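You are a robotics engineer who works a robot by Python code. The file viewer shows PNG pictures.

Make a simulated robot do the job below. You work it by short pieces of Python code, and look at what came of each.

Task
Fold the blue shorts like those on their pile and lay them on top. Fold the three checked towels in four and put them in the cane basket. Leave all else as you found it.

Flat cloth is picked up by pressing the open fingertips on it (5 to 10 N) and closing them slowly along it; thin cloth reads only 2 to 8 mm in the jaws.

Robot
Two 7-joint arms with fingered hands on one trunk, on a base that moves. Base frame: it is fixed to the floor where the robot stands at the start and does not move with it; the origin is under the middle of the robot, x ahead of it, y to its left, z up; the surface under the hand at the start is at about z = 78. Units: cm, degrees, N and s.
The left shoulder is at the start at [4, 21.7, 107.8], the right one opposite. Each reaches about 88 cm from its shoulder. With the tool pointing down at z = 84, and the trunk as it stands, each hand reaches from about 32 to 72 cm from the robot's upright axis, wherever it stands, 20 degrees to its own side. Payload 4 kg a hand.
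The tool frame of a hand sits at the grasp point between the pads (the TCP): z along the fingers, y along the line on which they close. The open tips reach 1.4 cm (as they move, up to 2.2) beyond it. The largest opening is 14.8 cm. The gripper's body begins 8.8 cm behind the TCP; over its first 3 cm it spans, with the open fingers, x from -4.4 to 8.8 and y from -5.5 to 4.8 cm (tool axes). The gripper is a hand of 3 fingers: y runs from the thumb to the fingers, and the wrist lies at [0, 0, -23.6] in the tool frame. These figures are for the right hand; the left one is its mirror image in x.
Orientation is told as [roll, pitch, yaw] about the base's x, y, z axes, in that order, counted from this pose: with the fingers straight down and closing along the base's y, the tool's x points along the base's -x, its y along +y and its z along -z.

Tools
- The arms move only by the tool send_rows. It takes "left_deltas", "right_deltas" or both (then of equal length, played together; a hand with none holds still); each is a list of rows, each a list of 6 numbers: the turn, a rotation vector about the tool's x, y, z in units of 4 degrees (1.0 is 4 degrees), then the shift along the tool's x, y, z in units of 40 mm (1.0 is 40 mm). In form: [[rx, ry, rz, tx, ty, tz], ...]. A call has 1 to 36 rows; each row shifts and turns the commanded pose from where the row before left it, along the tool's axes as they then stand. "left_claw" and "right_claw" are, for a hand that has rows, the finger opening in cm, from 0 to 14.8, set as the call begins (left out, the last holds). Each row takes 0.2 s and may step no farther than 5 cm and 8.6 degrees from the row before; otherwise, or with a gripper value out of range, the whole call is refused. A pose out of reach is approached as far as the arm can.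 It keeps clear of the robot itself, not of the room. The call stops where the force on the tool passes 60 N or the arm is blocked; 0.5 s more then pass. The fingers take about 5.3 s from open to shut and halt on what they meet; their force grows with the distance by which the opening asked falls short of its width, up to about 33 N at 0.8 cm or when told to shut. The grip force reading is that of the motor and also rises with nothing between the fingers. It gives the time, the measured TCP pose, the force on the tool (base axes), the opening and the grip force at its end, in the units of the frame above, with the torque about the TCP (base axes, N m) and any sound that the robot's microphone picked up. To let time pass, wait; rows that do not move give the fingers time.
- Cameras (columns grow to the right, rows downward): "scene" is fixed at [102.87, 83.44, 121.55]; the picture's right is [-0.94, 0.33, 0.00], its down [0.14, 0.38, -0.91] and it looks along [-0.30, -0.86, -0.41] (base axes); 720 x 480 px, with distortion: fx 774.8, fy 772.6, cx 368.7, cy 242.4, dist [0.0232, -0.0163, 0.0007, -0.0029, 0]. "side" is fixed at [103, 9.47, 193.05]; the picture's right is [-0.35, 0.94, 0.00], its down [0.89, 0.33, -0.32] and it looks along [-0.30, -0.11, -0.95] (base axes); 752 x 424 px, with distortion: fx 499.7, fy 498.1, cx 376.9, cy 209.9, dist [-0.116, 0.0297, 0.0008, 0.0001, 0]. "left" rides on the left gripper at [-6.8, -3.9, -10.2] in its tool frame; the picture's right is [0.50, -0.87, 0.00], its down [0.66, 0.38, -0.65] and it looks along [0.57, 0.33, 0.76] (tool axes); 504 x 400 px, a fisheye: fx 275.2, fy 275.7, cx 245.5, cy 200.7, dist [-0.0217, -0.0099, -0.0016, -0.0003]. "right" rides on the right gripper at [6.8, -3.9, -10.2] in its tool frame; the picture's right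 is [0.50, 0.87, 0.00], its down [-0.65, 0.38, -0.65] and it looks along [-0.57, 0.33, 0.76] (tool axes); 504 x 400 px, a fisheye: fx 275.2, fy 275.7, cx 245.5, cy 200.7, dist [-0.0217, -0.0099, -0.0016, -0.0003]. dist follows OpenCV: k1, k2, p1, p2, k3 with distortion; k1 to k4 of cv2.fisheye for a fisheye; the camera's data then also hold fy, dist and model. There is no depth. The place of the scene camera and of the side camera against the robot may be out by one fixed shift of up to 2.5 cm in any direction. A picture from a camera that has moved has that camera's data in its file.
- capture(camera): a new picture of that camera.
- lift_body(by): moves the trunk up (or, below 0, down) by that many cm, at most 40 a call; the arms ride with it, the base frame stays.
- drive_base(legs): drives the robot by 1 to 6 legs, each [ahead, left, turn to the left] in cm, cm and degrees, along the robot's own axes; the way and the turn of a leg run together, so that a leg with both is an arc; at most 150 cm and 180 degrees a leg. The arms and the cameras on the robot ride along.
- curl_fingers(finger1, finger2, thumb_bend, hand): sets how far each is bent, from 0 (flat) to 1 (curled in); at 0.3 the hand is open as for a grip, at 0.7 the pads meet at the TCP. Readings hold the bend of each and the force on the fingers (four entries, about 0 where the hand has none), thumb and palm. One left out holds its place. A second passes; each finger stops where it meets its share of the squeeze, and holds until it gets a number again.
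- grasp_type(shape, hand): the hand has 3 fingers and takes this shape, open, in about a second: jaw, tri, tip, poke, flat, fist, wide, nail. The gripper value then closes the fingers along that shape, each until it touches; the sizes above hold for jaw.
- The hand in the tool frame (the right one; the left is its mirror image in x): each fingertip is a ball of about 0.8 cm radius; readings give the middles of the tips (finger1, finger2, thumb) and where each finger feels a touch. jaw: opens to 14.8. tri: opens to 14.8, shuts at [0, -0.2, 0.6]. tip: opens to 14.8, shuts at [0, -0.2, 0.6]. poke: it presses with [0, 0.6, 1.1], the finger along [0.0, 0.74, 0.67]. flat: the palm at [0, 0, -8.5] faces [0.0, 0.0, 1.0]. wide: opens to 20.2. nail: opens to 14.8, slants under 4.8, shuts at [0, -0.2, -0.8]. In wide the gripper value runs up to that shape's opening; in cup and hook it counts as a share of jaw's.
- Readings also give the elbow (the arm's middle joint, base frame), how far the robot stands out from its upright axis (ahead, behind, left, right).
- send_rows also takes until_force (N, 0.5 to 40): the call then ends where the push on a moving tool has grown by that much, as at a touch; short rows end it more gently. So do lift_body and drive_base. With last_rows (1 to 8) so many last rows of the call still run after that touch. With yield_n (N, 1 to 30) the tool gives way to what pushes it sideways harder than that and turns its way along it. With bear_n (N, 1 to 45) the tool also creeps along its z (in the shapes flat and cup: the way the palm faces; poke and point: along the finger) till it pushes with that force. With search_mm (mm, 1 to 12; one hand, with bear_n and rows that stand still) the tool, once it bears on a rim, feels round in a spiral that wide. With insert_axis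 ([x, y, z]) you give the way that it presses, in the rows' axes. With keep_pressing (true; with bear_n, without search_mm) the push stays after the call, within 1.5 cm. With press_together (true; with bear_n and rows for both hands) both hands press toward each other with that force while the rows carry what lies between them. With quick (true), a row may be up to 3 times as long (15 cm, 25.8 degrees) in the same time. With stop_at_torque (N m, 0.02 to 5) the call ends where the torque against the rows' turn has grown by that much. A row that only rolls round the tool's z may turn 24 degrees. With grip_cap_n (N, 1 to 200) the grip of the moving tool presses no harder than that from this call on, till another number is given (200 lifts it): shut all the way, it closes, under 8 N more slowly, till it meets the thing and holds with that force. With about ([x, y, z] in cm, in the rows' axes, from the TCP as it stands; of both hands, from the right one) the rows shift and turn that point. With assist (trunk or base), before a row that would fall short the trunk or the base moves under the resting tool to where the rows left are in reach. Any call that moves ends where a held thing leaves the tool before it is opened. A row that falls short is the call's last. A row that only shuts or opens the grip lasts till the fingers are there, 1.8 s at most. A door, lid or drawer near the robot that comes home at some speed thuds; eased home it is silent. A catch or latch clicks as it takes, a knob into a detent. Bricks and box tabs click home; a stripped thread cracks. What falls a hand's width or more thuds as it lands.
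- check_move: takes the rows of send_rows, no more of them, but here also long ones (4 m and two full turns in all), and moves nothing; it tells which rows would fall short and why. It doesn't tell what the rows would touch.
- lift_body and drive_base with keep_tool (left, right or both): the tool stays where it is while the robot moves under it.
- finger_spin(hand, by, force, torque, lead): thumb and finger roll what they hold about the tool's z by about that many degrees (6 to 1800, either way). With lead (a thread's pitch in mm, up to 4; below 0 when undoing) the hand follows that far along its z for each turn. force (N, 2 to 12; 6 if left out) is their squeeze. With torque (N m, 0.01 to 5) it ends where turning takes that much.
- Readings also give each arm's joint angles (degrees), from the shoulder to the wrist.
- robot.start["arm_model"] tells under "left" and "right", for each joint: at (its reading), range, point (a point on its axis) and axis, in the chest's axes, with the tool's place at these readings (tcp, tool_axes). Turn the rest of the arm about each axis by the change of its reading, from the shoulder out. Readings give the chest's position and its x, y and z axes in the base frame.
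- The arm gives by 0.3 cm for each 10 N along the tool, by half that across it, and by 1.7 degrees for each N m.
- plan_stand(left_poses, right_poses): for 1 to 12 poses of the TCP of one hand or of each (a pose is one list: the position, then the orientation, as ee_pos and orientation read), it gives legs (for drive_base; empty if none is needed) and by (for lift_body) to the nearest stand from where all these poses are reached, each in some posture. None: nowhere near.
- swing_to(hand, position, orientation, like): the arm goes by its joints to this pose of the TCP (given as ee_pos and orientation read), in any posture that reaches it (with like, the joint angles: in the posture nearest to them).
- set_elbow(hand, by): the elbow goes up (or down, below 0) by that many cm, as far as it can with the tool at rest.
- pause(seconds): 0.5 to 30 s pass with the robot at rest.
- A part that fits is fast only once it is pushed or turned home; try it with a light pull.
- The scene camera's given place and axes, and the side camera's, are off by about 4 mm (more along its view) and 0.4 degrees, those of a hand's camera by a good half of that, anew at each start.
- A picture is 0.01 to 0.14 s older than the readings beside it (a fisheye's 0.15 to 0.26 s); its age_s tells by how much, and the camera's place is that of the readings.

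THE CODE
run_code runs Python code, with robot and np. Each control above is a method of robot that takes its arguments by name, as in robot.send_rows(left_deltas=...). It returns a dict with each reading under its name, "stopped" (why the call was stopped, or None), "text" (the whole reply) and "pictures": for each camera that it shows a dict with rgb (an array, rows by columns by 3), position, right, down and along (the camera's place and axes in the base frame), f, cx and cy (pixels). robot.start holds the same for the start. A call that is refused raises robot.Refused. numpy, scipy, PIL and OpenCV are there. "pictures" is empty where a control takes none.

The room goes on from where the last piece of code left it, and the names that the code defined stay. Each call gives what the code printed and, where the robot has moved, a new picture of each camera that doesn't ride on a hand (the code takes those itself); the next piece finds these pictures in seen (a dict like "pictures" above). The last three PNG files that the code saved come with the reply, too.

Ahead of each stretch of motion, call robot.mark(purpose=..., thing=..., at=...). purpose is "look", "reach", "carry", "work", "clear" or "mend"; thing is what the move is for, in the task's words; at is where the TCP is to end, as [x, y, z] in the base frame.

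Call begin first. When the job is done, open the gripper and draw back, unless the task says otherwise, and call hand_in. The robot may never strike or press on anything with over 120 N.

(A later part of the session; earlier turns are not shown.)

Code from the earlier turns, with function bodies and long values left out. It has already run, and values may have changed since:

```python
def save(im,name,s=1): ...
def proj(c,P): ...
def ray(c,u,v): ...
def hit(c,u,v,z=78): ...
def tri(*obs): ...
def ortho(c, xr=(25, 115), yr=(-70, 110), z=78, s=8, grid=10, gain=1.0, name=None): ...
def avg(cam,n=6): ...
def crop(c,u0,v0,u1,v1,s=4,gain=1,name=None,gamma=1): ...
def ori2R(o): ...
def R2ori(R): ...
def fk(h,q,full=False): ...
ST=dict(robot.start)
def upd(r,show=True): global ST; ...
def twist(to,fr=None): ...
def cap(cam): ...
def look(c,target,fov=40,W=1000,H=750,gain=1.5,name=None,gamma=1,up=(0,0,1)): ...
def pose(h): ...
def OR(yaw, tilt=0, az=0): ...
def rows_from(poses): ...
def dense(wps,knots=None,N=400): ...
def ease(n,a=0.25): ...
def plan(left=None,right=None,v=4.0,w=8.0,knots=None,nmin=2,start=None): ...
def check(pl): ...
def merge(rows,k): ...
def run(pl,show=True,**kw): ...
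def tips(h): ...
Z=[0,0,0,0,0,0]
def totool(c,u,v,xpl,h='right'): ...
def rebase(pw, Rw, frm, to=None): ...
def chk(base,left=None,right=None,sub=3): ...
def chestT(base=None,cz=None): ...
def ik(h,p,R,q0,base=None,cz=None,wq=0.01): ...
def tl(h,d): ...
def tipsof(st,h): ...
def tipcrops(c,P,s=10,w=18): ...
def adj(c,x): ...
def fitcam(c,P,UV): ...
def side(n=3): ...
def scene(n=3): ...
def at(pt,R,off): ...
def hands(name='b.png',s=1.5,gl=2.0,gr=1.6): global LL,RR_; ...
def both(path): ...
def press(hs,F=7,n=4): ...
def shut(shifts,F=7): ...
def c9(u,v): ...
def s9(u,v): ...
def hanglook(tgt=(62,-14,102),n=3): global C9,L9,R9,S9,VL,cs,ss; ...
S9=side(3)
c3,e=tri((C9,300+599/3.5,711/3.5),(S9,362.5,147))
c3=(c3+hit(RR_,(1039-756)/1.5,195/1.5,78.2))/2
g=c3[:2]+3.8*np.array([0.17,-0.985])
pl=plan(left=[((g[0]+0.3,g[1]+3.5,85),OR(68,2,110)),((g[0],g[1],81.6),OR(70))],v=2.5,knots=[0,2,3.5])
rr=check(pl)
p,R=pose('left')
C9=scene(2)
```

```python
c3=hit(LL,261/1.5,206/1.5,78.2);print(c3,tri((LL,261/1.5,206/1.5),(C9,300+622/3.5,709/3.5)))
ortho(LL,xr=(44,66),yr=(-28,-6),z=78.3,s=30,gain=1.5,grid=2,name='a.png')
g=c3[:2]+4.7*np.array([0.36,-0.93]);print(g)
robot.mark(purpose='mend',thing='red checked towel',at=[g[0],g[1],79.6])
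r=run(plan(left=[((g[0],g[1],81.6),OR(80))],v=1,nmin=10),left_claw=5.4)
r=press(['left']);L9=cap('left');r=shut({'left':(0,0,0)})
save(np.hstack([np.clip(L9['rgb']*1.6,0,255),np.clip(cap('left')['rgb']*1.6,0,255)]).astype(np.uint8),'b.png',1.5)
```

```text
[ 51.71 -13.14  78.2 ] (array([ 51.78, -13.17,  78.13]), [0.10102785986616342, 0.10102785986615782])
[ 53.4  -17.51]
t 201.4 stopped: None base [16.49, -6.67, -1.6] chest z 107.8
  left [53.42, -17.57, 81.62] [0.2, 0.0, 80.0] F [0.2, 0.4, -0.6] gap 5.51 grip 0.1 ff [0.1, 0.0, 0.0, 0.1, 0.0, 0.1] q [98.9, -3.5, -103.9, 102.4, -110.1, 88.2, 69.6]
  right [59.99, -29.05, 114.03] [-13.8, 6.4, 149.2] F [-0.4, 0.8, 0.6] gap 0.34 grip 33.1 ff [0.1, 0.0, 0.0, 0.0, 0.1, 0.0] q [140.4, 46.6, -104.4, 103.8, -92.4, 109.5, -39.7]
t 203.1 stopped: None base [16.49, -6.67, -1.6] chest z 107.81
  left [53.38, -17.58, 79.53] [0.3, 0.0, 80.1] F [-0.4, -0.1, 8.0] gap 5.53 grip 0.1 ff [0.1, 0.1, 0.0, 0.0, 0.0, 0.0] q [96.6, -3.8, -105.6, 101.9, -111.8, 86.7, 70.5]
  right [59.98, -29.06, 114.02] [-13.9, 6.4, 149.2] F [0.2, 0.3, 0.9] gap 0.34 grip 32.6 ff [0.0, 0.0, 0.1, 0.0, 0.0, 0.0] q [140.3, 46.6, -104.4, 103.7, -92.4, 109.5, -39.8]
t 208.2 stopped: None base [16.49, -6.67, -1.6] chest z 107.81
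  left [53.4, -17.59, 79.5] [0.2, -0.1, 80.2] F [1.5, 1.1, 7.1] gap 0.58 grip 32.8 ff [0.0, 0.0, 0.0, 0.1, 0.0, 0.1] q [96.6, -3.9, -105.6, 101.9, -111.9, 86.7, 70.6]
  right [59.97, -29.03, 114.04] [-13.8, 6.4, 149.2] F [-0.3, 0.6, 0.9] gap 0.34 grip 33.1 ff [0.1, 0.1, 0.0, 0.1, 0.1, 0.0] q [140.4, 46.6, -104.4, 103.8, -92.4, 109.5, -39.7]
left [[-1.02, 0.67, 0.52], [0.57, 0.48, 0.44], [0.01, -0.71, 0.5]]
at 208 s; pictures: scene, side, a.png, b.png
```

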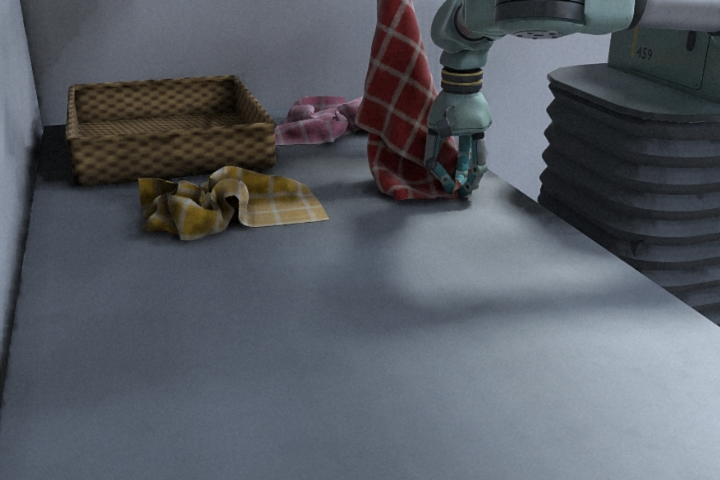

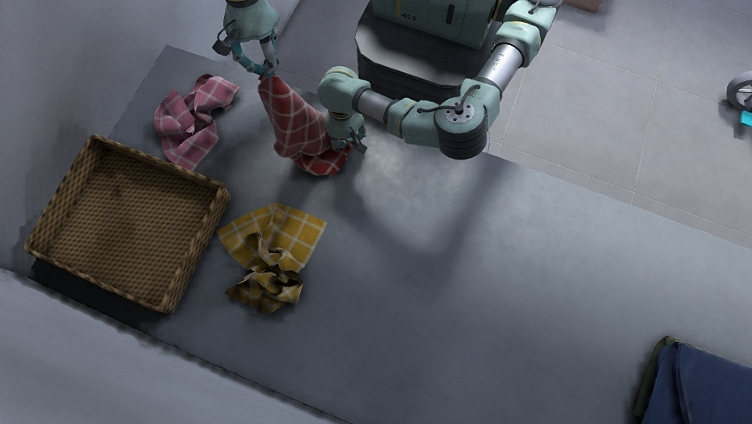

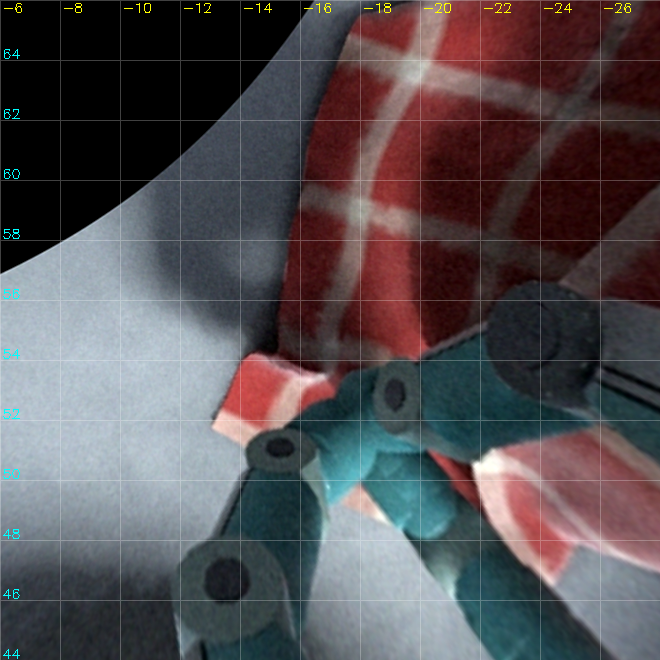

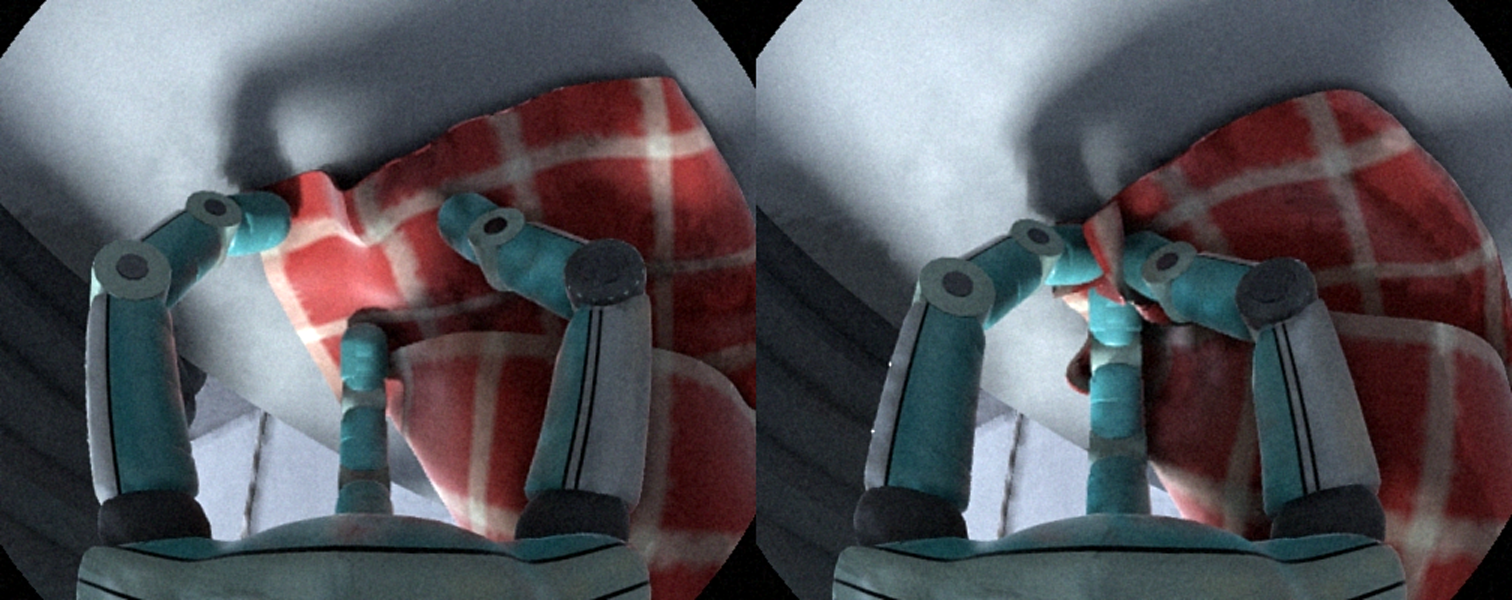

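```python
robot.mark(purpose='work',thing='red checked towel',at=[62,18,108])
pl=plan(left=[((55,-10,90),OR(75)),((59,5,102),OR(66)),((62,17.5,108),OR(60))],right=[((60,-29,116),OR(142,12,215)),((61,-27,113),OR(130,6,215)),((62,-24,108),OR(120))],v=3,knots=[0,1,2.3,3.5]);rr=check(pl)
if 'every row' in rr['text']:
    r=run(pl);r=upd(robot.pause(seconds=1.0),False)
hands(gl=1.6,gr=1.5);C9=scene(2);crop(C9,300,0,620,300,3,1.8,'c.png');
```

```text
23 rows: every row is in reach
left fingertips at the last pose, as now bent (base frame): [[61.9, 18.9, 107.1], [61.3, 17.4, 107.2], [62.6, 17.3, 107.1]]
right fingertips at the last pose, as now bent (base frame): [[62.1, -24.8, 107.6], [61.2, -23.6, 107.5], [62.8, -23.6, 107.4]]
t 214.2 stopped: None base [16.49, -6.67, -1.6] chest z 107.8
  left [61.99, 17.63, 107.61] [0.0, 0.2, 59.9] F [0.1, -0.5, 0.1] gap 0.58 grip 33.2 ff [0.0, 0.0, 0.0, 0.1, 0.0, 0.1] q [134.6, 44.0, -111.4, 99.8, -97.5, 118.0, -16.9]
  right [62.01, -24.0, 107.99] [0.2, 0.0, 119.9] F [-0.8, 0.5, -0.4] gap 0.34 grip 33.3 ff [0.0, 0.1, 0.0, 0.0, 0.0, 0.1] q [131.9, 32.8, -107.9, 96.5, -92.6, 113.6, -9.6]
at 215 s; pictures: scene, side, b.png, c.png
```

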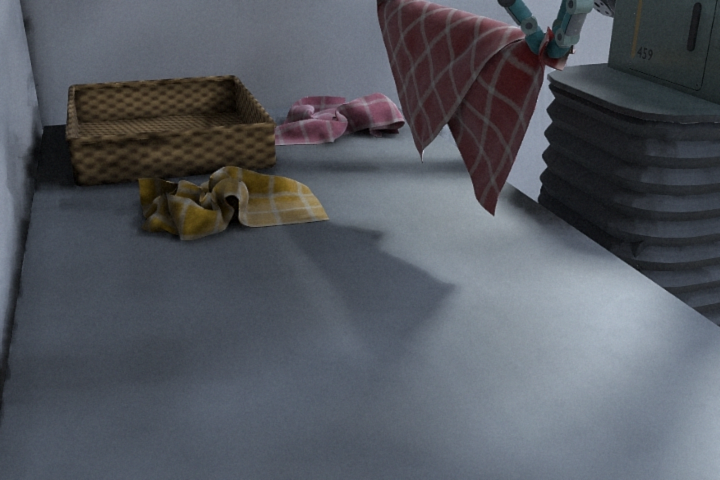

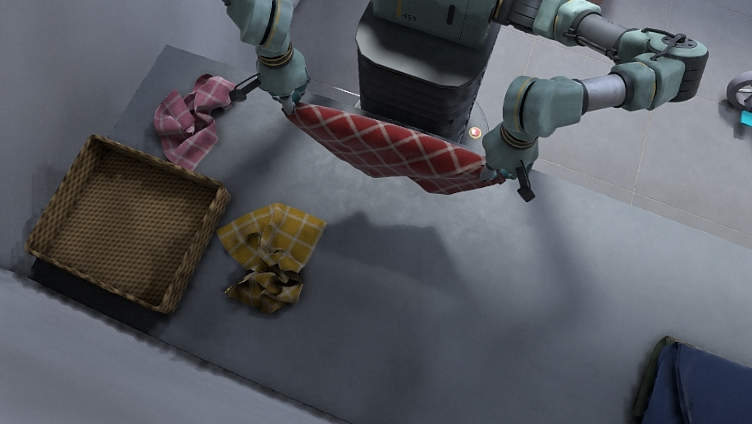

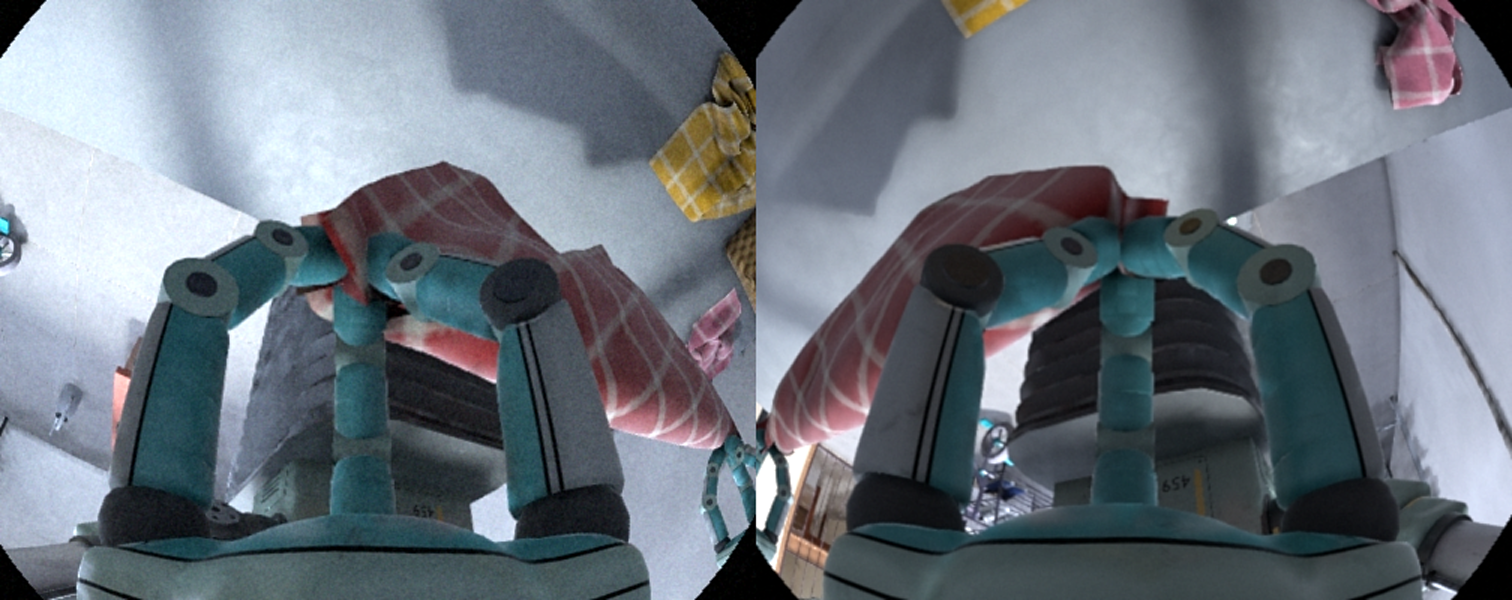

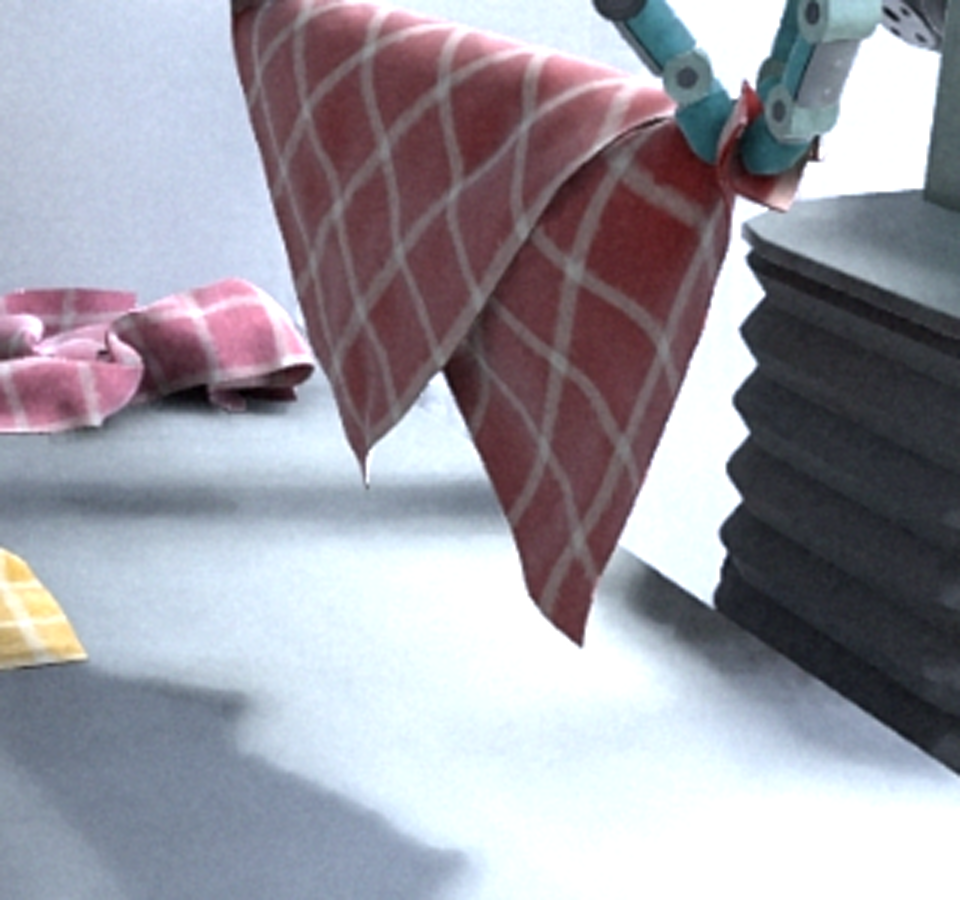

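```python
def two(path,yl,yr,yawl=60,yawr=120):
    return dict(left=[((x,yl,z),OR(yawl,t,180)) for x,z,t in path],right=[((x,yr,z),OR(yawr,t,180)) for x,z,t in path])
robot.mark(purpose='work',thing='red checked towel',at=[77,33.5,81])
pl=plan(**two([(55,104,0)],33.5,-8),v=2.5);rr=check(pl);r=run(pl,show=False)
pl=plan(**two([(56,101,0),(59,98,0),(65,93,0),(72,86,0),(77,81,0)],33.5,-8),v=2);rr=check(pl)
if 'every row' in rr['text']: r=run(pl)
S9=side(2);ortho(S9,xr=(42,100),yr=(-25,50),z=78.3,s=14,gain=1.5,grid=5,name='a.png');hands(gl=1.6,gr=1.5)
```

```text
9 rows: every row is in reach
left fingertips at the last pose, as now bent (base frame): [[54.9, 34.7, 103.5], [54.3, 33.3, 103.6], [55.6, 33.2, 103.6]]
right fingertips at the last pose, as now bent (base frame): [[55.1, -8.8, 103.6], [54.3, -7.7, 103.5], [55.8, -7.6, 103.4]]
21 rows: every row is in reach
left fingertips at the last pose, as now bent (base frame): [[76.9, 34.7, 80.6], [76.3, 33.2, 80.7], [77.6, 33.1, 80.7]]
right fingertips at the last pose, as now bent (base frame): [[77.2, -8.8, 80.7], [76.3, -7.7, 80.6], [77.9, -7.6, 80.5]]
t 222.4 stopped: None base [16.49, -6.67, -1.6] chest z 107.79
  left [77.01, 33.49, 81.01] [0.0, 0.0, 59.9] F [-0.5, -0.2, 0.4] gap 0.61 grip 32.6 ff [0.0, 0.0, 0.1, 0.1, 0.0, 0.0] q [99.5, 44.9, -116.3, 63.8, -101.7, 89.9, -39.7]
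  right [77.17, -7.94, 81.04] [0.0, 0.3, 120.0] F [-1.0, 0.5, 0.9] gap 0.34 grip 32.5 ff [0.0, 0.0, 0.1, 0.0, 0.1, 0.0] q [96.9, 1.1, -112.9, 56.3, -98.0, 89.5, -6.3]
at 222 s; pictures: scene, side, a.png, b.png
```

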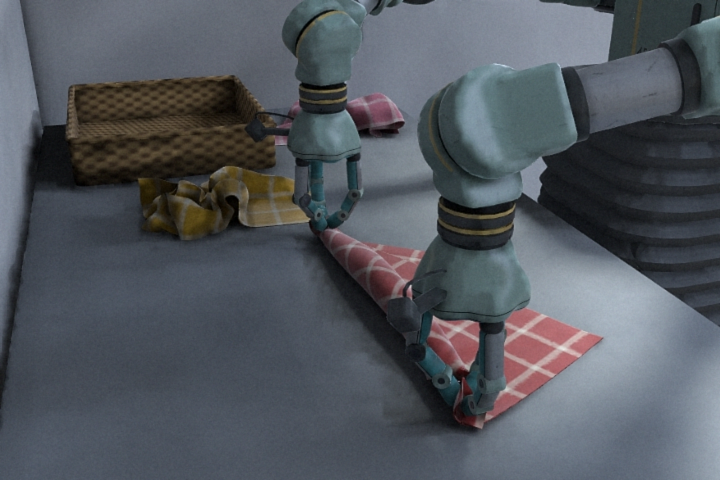

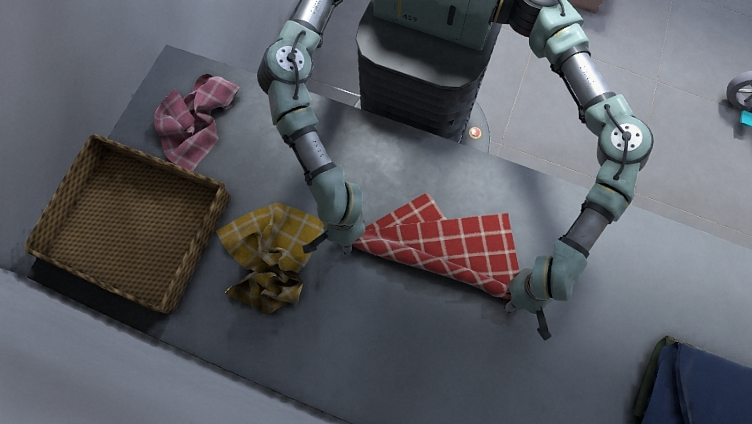

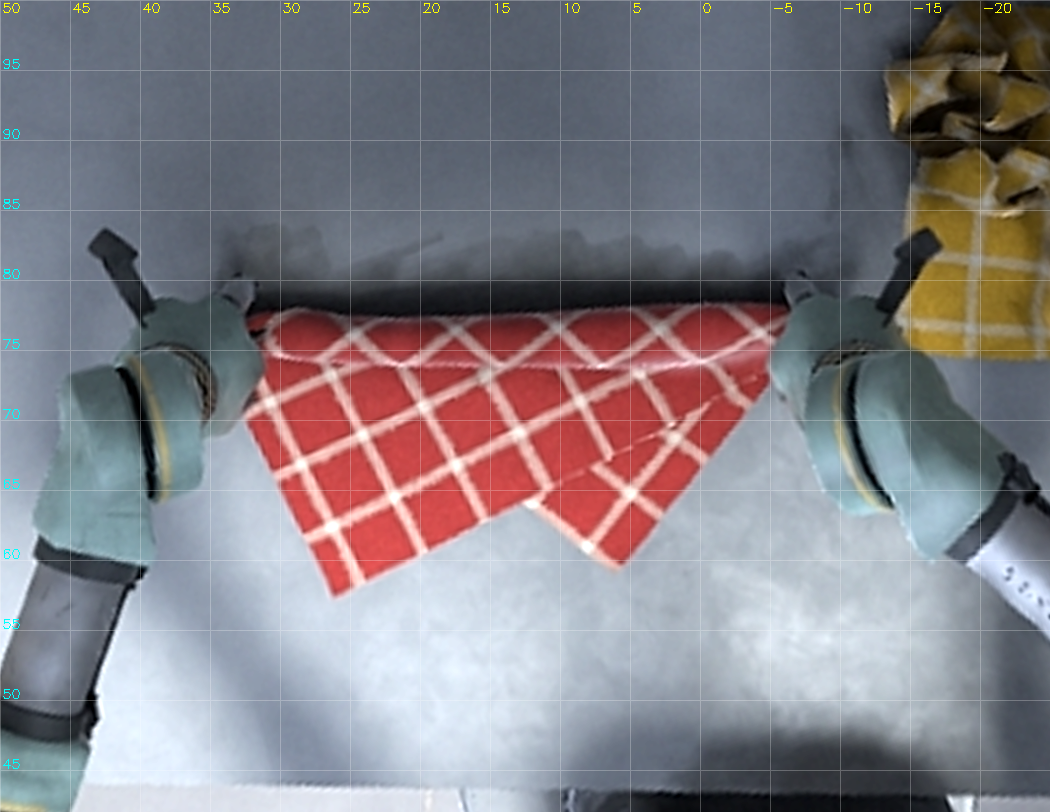

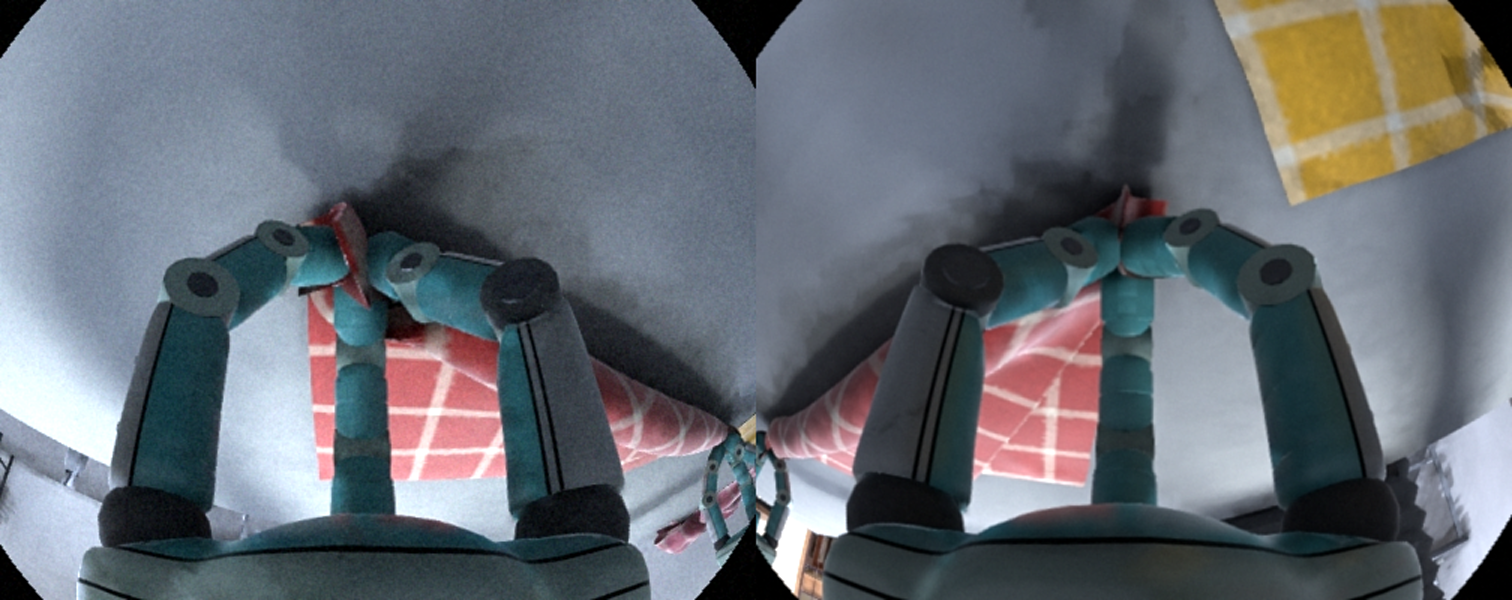

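```python
import inspect
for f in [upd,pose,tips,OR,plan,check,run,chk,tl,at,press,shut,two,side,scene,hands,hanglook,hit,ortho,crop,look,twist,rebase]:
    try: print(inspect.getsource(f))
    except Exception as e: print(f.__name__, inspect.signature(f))
c=side(3)
ortho(c,(40,115),(-45,60),78.5,8,1.0,True,'a.png')
print(pose('left'),pose('right'))
```

```text
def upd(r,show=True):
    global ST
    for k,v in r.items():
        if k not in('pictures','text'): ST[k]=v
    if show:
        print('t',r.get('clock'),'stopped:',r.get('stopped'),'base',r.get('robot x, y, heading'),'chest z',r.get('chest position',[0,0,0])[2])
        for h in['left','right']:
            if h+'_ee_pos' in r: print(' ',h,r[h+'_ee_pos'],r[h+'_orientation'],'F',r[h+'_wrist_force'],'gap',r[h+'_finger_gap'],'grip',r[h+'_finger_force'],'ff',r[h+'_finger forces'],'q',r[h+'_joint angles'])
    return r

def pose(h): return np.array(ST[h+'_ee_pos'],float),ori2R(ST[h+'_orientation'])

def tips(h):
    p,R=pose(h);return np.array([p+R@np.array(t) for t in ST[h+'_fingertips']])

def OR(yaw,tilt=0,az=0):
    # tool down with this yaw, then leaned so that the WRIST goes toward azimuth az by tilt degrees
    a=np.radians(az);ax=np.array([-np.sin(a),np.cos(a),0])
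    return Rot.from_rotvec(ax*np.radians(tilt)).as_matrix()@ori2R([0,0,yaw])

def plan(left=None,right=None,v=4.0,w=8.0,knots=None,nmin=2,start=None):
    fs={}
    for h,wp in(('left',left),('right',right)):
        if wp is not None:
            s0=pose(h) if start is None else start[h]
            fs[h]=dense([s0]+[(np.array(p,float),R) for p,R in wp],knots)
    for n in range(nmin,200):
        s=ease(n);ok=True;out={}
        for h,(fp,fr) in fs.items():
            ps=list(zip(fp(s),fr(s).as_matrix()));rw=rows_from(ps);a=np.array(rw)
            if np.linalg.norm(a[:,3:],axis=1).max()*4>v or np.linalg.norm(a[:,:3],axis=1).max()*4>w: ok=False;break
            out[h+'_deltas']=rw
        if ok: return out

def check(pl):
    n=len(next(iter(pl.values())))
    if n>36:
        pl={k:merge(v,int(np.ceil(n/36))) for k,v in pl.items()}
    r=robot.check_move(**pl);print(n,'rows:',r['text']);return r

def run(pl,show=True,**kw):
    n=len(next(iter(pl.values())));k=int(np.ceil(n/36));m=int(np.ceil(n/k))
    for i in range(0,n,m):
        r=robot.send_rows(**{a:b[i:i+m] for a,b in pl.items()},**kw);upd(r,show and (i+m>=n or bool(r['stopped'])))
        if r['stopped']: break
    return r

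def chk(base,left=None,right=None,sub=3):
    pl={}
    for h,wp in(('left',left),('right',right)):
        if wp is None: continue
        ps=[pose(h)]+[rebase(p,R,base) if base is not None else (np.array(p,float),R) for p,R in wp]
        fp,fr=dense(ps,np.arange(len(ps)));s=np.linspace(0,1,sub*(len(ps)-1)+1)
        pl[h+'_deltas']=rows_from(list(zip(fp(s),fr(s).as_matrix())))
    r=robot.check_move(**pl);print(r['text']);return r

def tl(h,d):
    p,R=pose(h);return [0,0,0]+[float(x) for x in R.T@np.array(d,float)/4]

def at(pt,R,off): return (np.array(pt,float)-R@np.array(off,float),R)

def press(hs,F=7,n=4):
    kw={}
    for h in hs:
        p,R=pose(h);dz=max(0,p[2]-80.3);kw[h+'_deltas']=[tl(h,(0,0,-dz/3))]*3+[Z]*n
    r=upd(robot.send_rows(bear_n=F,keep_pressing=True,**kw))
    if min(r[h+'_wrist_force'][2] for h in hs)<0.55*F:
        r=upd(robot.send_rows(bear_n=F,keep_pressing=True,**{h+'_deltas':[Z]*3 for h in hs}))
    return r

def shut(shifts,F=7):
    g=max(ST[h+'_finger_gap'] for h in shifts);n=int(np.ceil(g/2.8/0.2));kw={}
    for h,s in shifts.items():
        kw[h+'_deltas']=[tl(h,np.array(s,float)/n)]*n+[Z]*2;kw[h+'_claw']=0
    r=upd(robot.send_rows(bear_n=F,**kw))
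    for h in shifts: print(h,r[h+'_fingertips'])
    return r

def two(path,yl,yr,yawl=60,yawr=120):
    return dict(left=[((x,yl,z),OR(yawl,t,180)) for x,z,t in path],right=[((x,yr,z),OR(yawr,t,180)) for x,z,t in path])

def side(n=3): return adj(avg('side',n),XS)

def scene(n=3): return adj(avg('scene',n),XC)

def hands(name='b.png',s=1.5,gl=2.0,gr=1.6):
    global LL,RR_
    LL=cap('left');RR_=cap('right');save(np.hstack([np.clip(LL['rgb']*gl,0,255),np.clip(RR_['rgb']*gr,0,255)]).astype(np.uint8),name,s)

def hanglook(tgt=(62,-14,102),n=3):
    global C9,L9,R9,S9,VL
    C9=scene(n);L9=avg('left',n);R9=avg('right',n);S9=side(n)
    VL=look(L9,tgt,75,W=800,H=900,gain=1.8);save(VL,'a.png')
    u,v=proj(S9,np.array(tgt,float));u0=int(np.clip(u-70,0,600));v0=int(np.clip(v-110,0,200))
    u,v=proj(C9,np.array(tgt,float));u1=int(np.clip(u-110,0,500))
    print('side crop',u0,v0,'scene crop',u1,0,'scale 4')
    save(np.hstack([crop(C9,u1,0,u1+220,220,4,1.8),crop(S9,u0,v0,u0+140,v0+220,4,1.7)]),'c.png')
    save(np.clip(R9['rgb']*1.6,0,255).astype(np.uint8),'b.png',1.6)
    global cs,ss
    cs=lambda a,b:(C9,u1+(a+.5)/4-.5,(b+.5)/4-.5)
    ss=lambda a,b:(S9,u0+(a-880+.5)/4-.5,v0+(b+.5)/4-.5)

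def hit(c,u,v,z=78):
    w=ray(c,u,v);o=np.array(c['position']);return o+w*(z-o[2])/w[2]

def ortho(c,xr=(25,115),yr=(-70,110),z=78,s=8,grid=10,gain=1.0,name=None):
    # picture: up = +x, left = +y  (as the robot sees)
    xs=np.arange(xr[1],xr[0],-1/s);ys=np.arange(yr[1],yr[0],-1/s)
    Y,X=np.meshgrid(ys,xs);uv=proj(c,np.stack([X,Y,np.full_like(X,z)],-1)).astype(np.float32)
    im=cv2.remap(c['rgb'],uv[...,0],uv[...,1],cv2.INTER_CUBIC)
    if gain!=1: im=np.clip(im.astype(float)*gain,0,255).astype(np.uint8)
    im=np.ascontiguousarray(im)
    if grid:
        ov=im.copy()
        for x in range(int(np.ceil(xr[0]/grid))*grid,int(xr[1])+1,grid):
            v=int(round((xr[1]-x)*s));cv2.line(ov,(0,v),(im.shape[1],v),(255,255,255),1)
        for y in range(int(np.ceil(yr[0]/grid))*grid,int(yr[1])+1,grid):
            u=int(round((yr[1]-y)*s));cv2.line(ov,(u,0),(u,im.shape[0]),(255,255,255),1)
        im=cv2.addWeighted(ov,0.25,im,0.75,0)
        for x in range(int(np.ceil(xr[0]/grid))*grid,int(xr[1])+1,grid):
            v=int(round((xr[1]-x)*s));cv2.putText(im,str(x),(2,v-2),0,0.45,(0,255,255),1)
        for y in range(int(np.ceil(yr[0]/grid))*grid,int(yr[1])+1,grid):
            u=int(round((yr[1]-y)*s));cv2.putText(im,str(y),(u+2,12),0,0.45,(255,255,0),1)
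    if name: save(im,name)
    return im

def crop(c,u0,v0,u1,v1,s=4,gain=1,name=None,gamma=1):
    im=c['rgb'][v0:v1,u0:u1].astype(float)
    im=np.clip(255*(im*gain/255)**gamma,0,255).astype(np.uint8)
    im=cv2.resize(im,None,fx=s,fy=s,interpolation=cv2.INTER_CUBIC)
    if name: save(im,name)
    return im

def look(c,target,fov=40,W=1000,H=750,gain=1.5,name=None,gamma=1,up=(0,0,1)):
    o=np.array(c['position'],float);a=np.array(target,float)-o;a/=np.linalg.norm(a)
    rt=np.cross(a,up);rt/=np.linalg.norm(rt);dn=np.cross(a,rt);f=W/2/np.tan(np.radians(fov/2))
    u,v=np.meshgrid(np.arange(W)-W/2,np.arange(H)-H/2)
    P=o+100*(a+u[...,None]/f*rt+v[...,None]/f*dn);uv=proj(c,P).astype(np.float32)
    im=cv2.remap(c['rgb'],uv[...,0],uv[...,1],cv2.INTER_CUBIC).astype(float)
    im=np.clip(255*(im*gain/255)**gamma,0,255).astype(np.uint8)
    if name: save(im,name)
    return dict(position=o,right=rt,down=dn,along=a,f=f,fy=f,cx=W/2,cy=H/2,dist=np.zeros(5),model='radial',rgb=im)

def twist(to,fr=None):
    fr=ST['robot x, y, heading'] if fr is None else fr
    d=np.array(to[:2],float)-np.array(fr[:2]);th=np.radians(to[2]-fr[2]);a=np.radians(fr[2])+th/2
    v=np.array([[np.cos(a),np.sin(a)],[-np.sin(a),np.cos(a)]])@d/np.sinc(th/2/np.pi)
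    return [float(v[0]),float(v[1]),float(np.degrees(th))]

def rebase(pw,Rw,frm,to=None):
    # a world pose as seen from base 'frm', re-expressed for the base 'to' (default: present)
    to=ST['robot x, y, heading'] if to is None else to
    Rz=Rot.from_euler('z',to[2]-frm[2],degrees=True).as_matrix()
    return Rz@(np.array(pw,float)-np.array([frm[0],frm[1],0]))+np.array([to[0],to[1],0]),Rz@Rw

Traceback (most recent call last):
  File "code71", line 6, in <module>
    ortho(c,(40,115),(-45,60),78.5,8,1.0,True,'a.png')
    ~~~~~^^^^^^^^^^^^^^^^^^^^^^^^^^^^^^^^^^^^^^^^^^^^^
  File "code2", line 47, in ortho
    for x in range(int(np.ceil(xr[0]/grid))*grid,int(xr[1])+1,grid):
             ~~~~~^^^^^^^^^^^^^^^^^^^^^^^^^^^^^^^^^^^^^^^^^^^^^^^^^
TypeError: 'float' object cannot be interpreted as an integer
at 222 s; pictures: none, as the robot has not moved
```

```python
c=side(3)
ortho(c,(40,115),(-80,60),78.5,8,10,1.3,'a.png')
cc=scene(3); save(np.clip(cc['rgb']*1.3,0,255).astype(np.uint8),'c.png',1.6)
hands()
print(pose('left'),pose('right'));print(ST['robot x, y, heading'])
```

```text
(array([77.01, 33.49, 81.01]), array([[-0.5 , -0.87,  0.  ],
       [-0.87,  0.5 ,  0.  ],
       [ 0.  ,  0.  , -1.  ]])) (array([77.17, -7.94, 81.04]), array([[ 0.5 , -0.87,  0.  ],
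       [-0.87, -0.5 , -0.  ],
       [ 0.01,  0.  , -1.  ]]))
[16.49, -6.67, -1.6]
at 222 s; pictures: a.png, c.png, b.png
```

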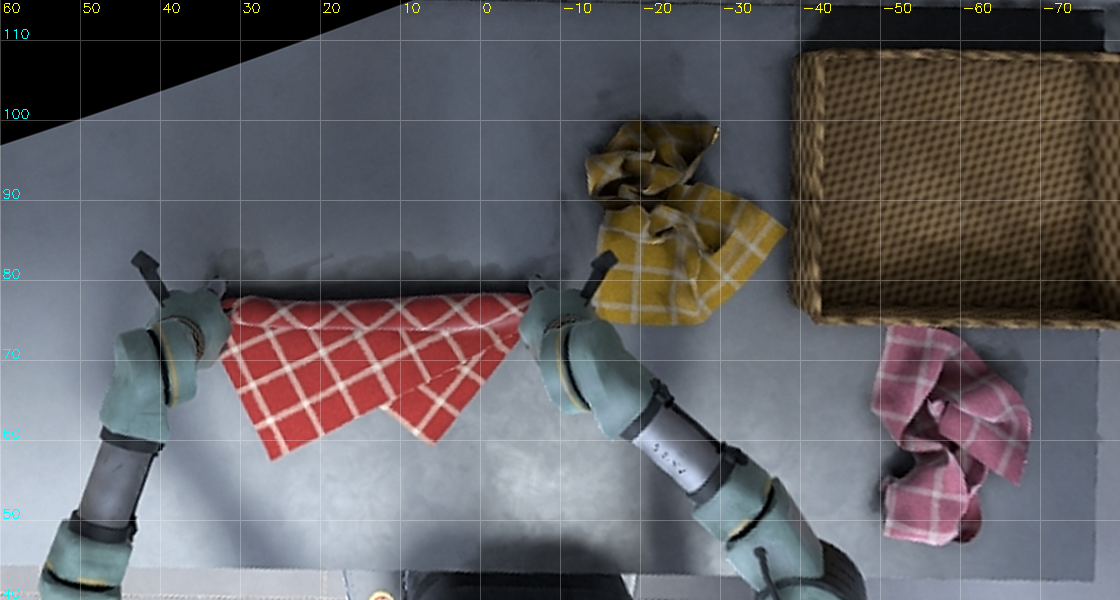

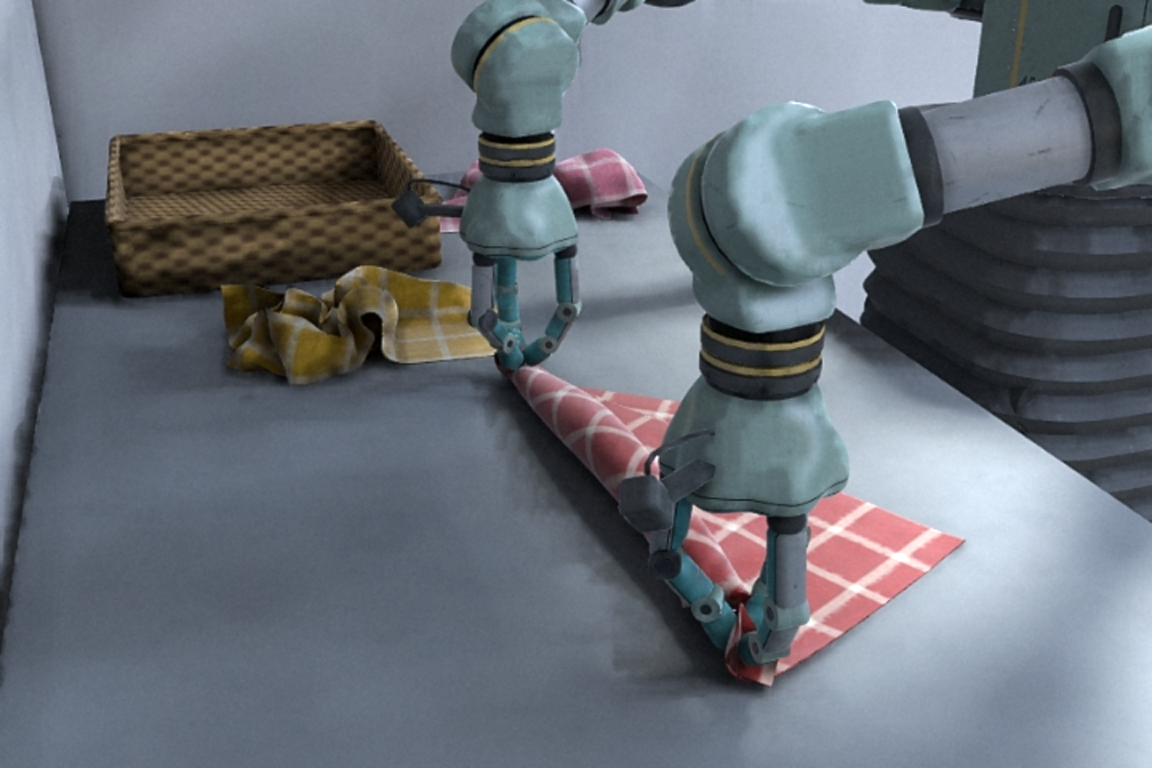

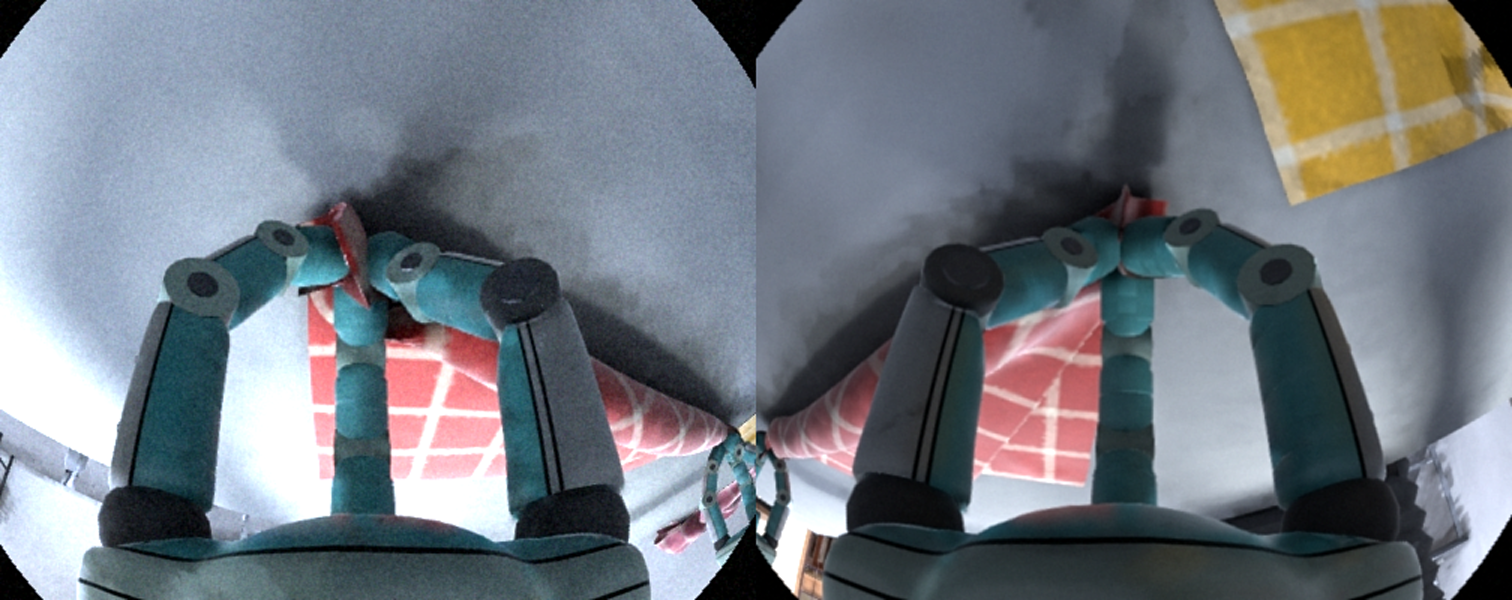

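```python
im=ortho(c,(52,72),(14,36),78.3,40,2,1.3,'a.png')
im=ortho(cc,(52,72),(14,36),78.3,40,2,1.3,'b.png')
```

```text
at 222 s; pictures: a.png, b.png
```

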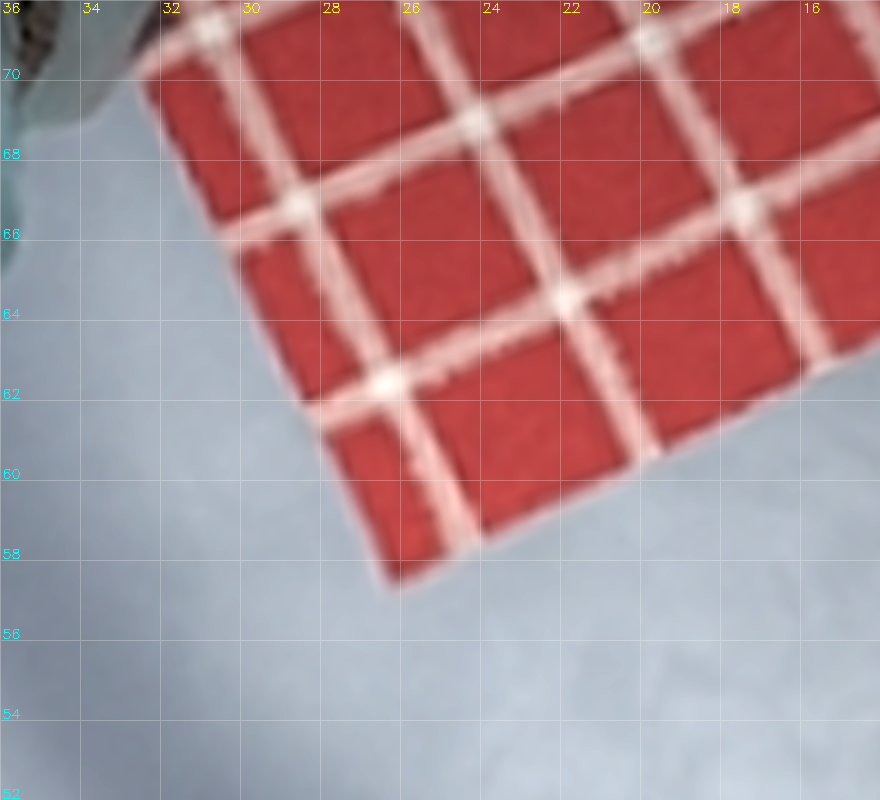

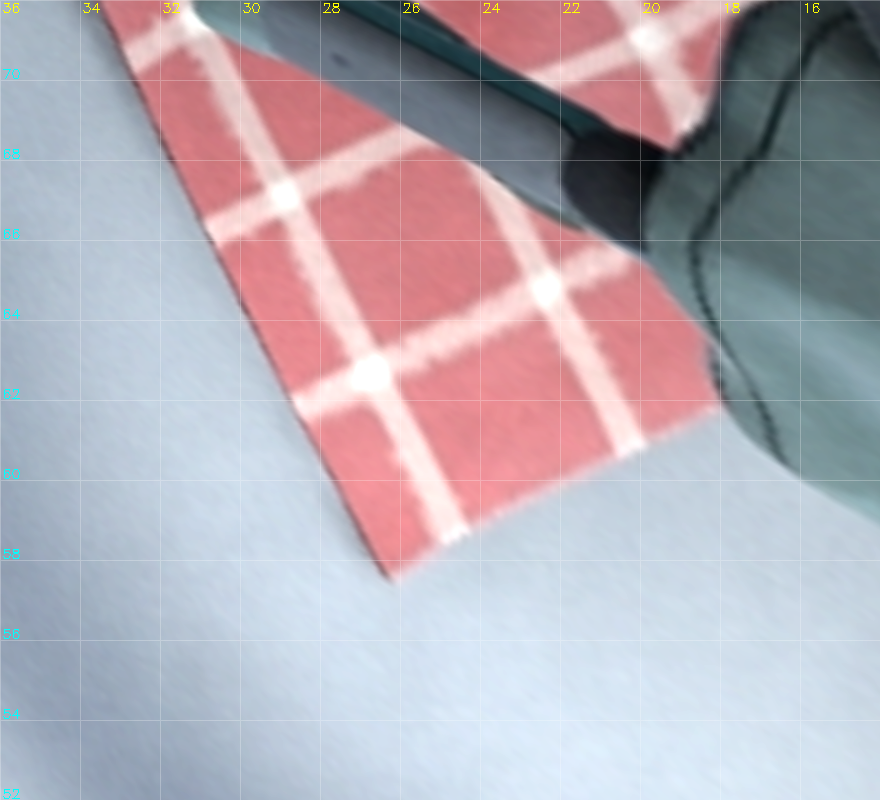

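```python
robot.mark(purpose='reach',thing='corner of the red checked towel',at=[61.8,24.7,79.6])
upd(robot.send_rows(left_deltas=[Z]*3,left_claw=5.6),False)
pl=plan(left=[((76.5,34.2,83.5),OR(66)),((69,30,85.2),OR(98)),((62.3,25.0,83.5),OR(127)),((61.8,24.7,81.6),OR(131))])
r=check(pl)
if 'every row' in r['text']:
    run(pl)
    hands()
    print(tips('left'))
    ortho(LL,(52,72),(14,36),78.3,40,2,1.8,'a.png')
```

```text
11 rows: every row is in reach
left fingertips at the last pose, as now bent (base frame): [[58.4, 25.7, 81.0], [62.6, 21.0, 81.0], [64.5, 27.0, 81.0]]
t 227.1 stopped: None base [16.49, -6.67, -1.6] chest z 107.9
  left [61.74, 24.64, 81.64] [-0.2, 0.0, 131.4] F [0.3, 0.6, -0.3] gap 5.63 grip 0.0 ff [0.0, 0.0, 0.0, 0.0, 0.1, 0.1] q [102.2, 59.5, -111.2, 113.8, -116.8, 92.9, 68.2]
  right [77.17, -7.93, 81.02] [0.0, 0.3, 120.0] F [-1.0, 0.0, 0.8] gap 0.34 grip 33.1 ff [0.1, 0.0, 0.0, 0.0, 0.1, 0.1] q [96.7, 1.1, -112.9, 56.1, -98.0, 89.4, -6.4]
[[58.36 25.77 81.01]
 [62.52 20.99 80.99]
 [64.44 27.02 81.02]]
at 227 s; pictures: scene, side, b.png, a.png
```

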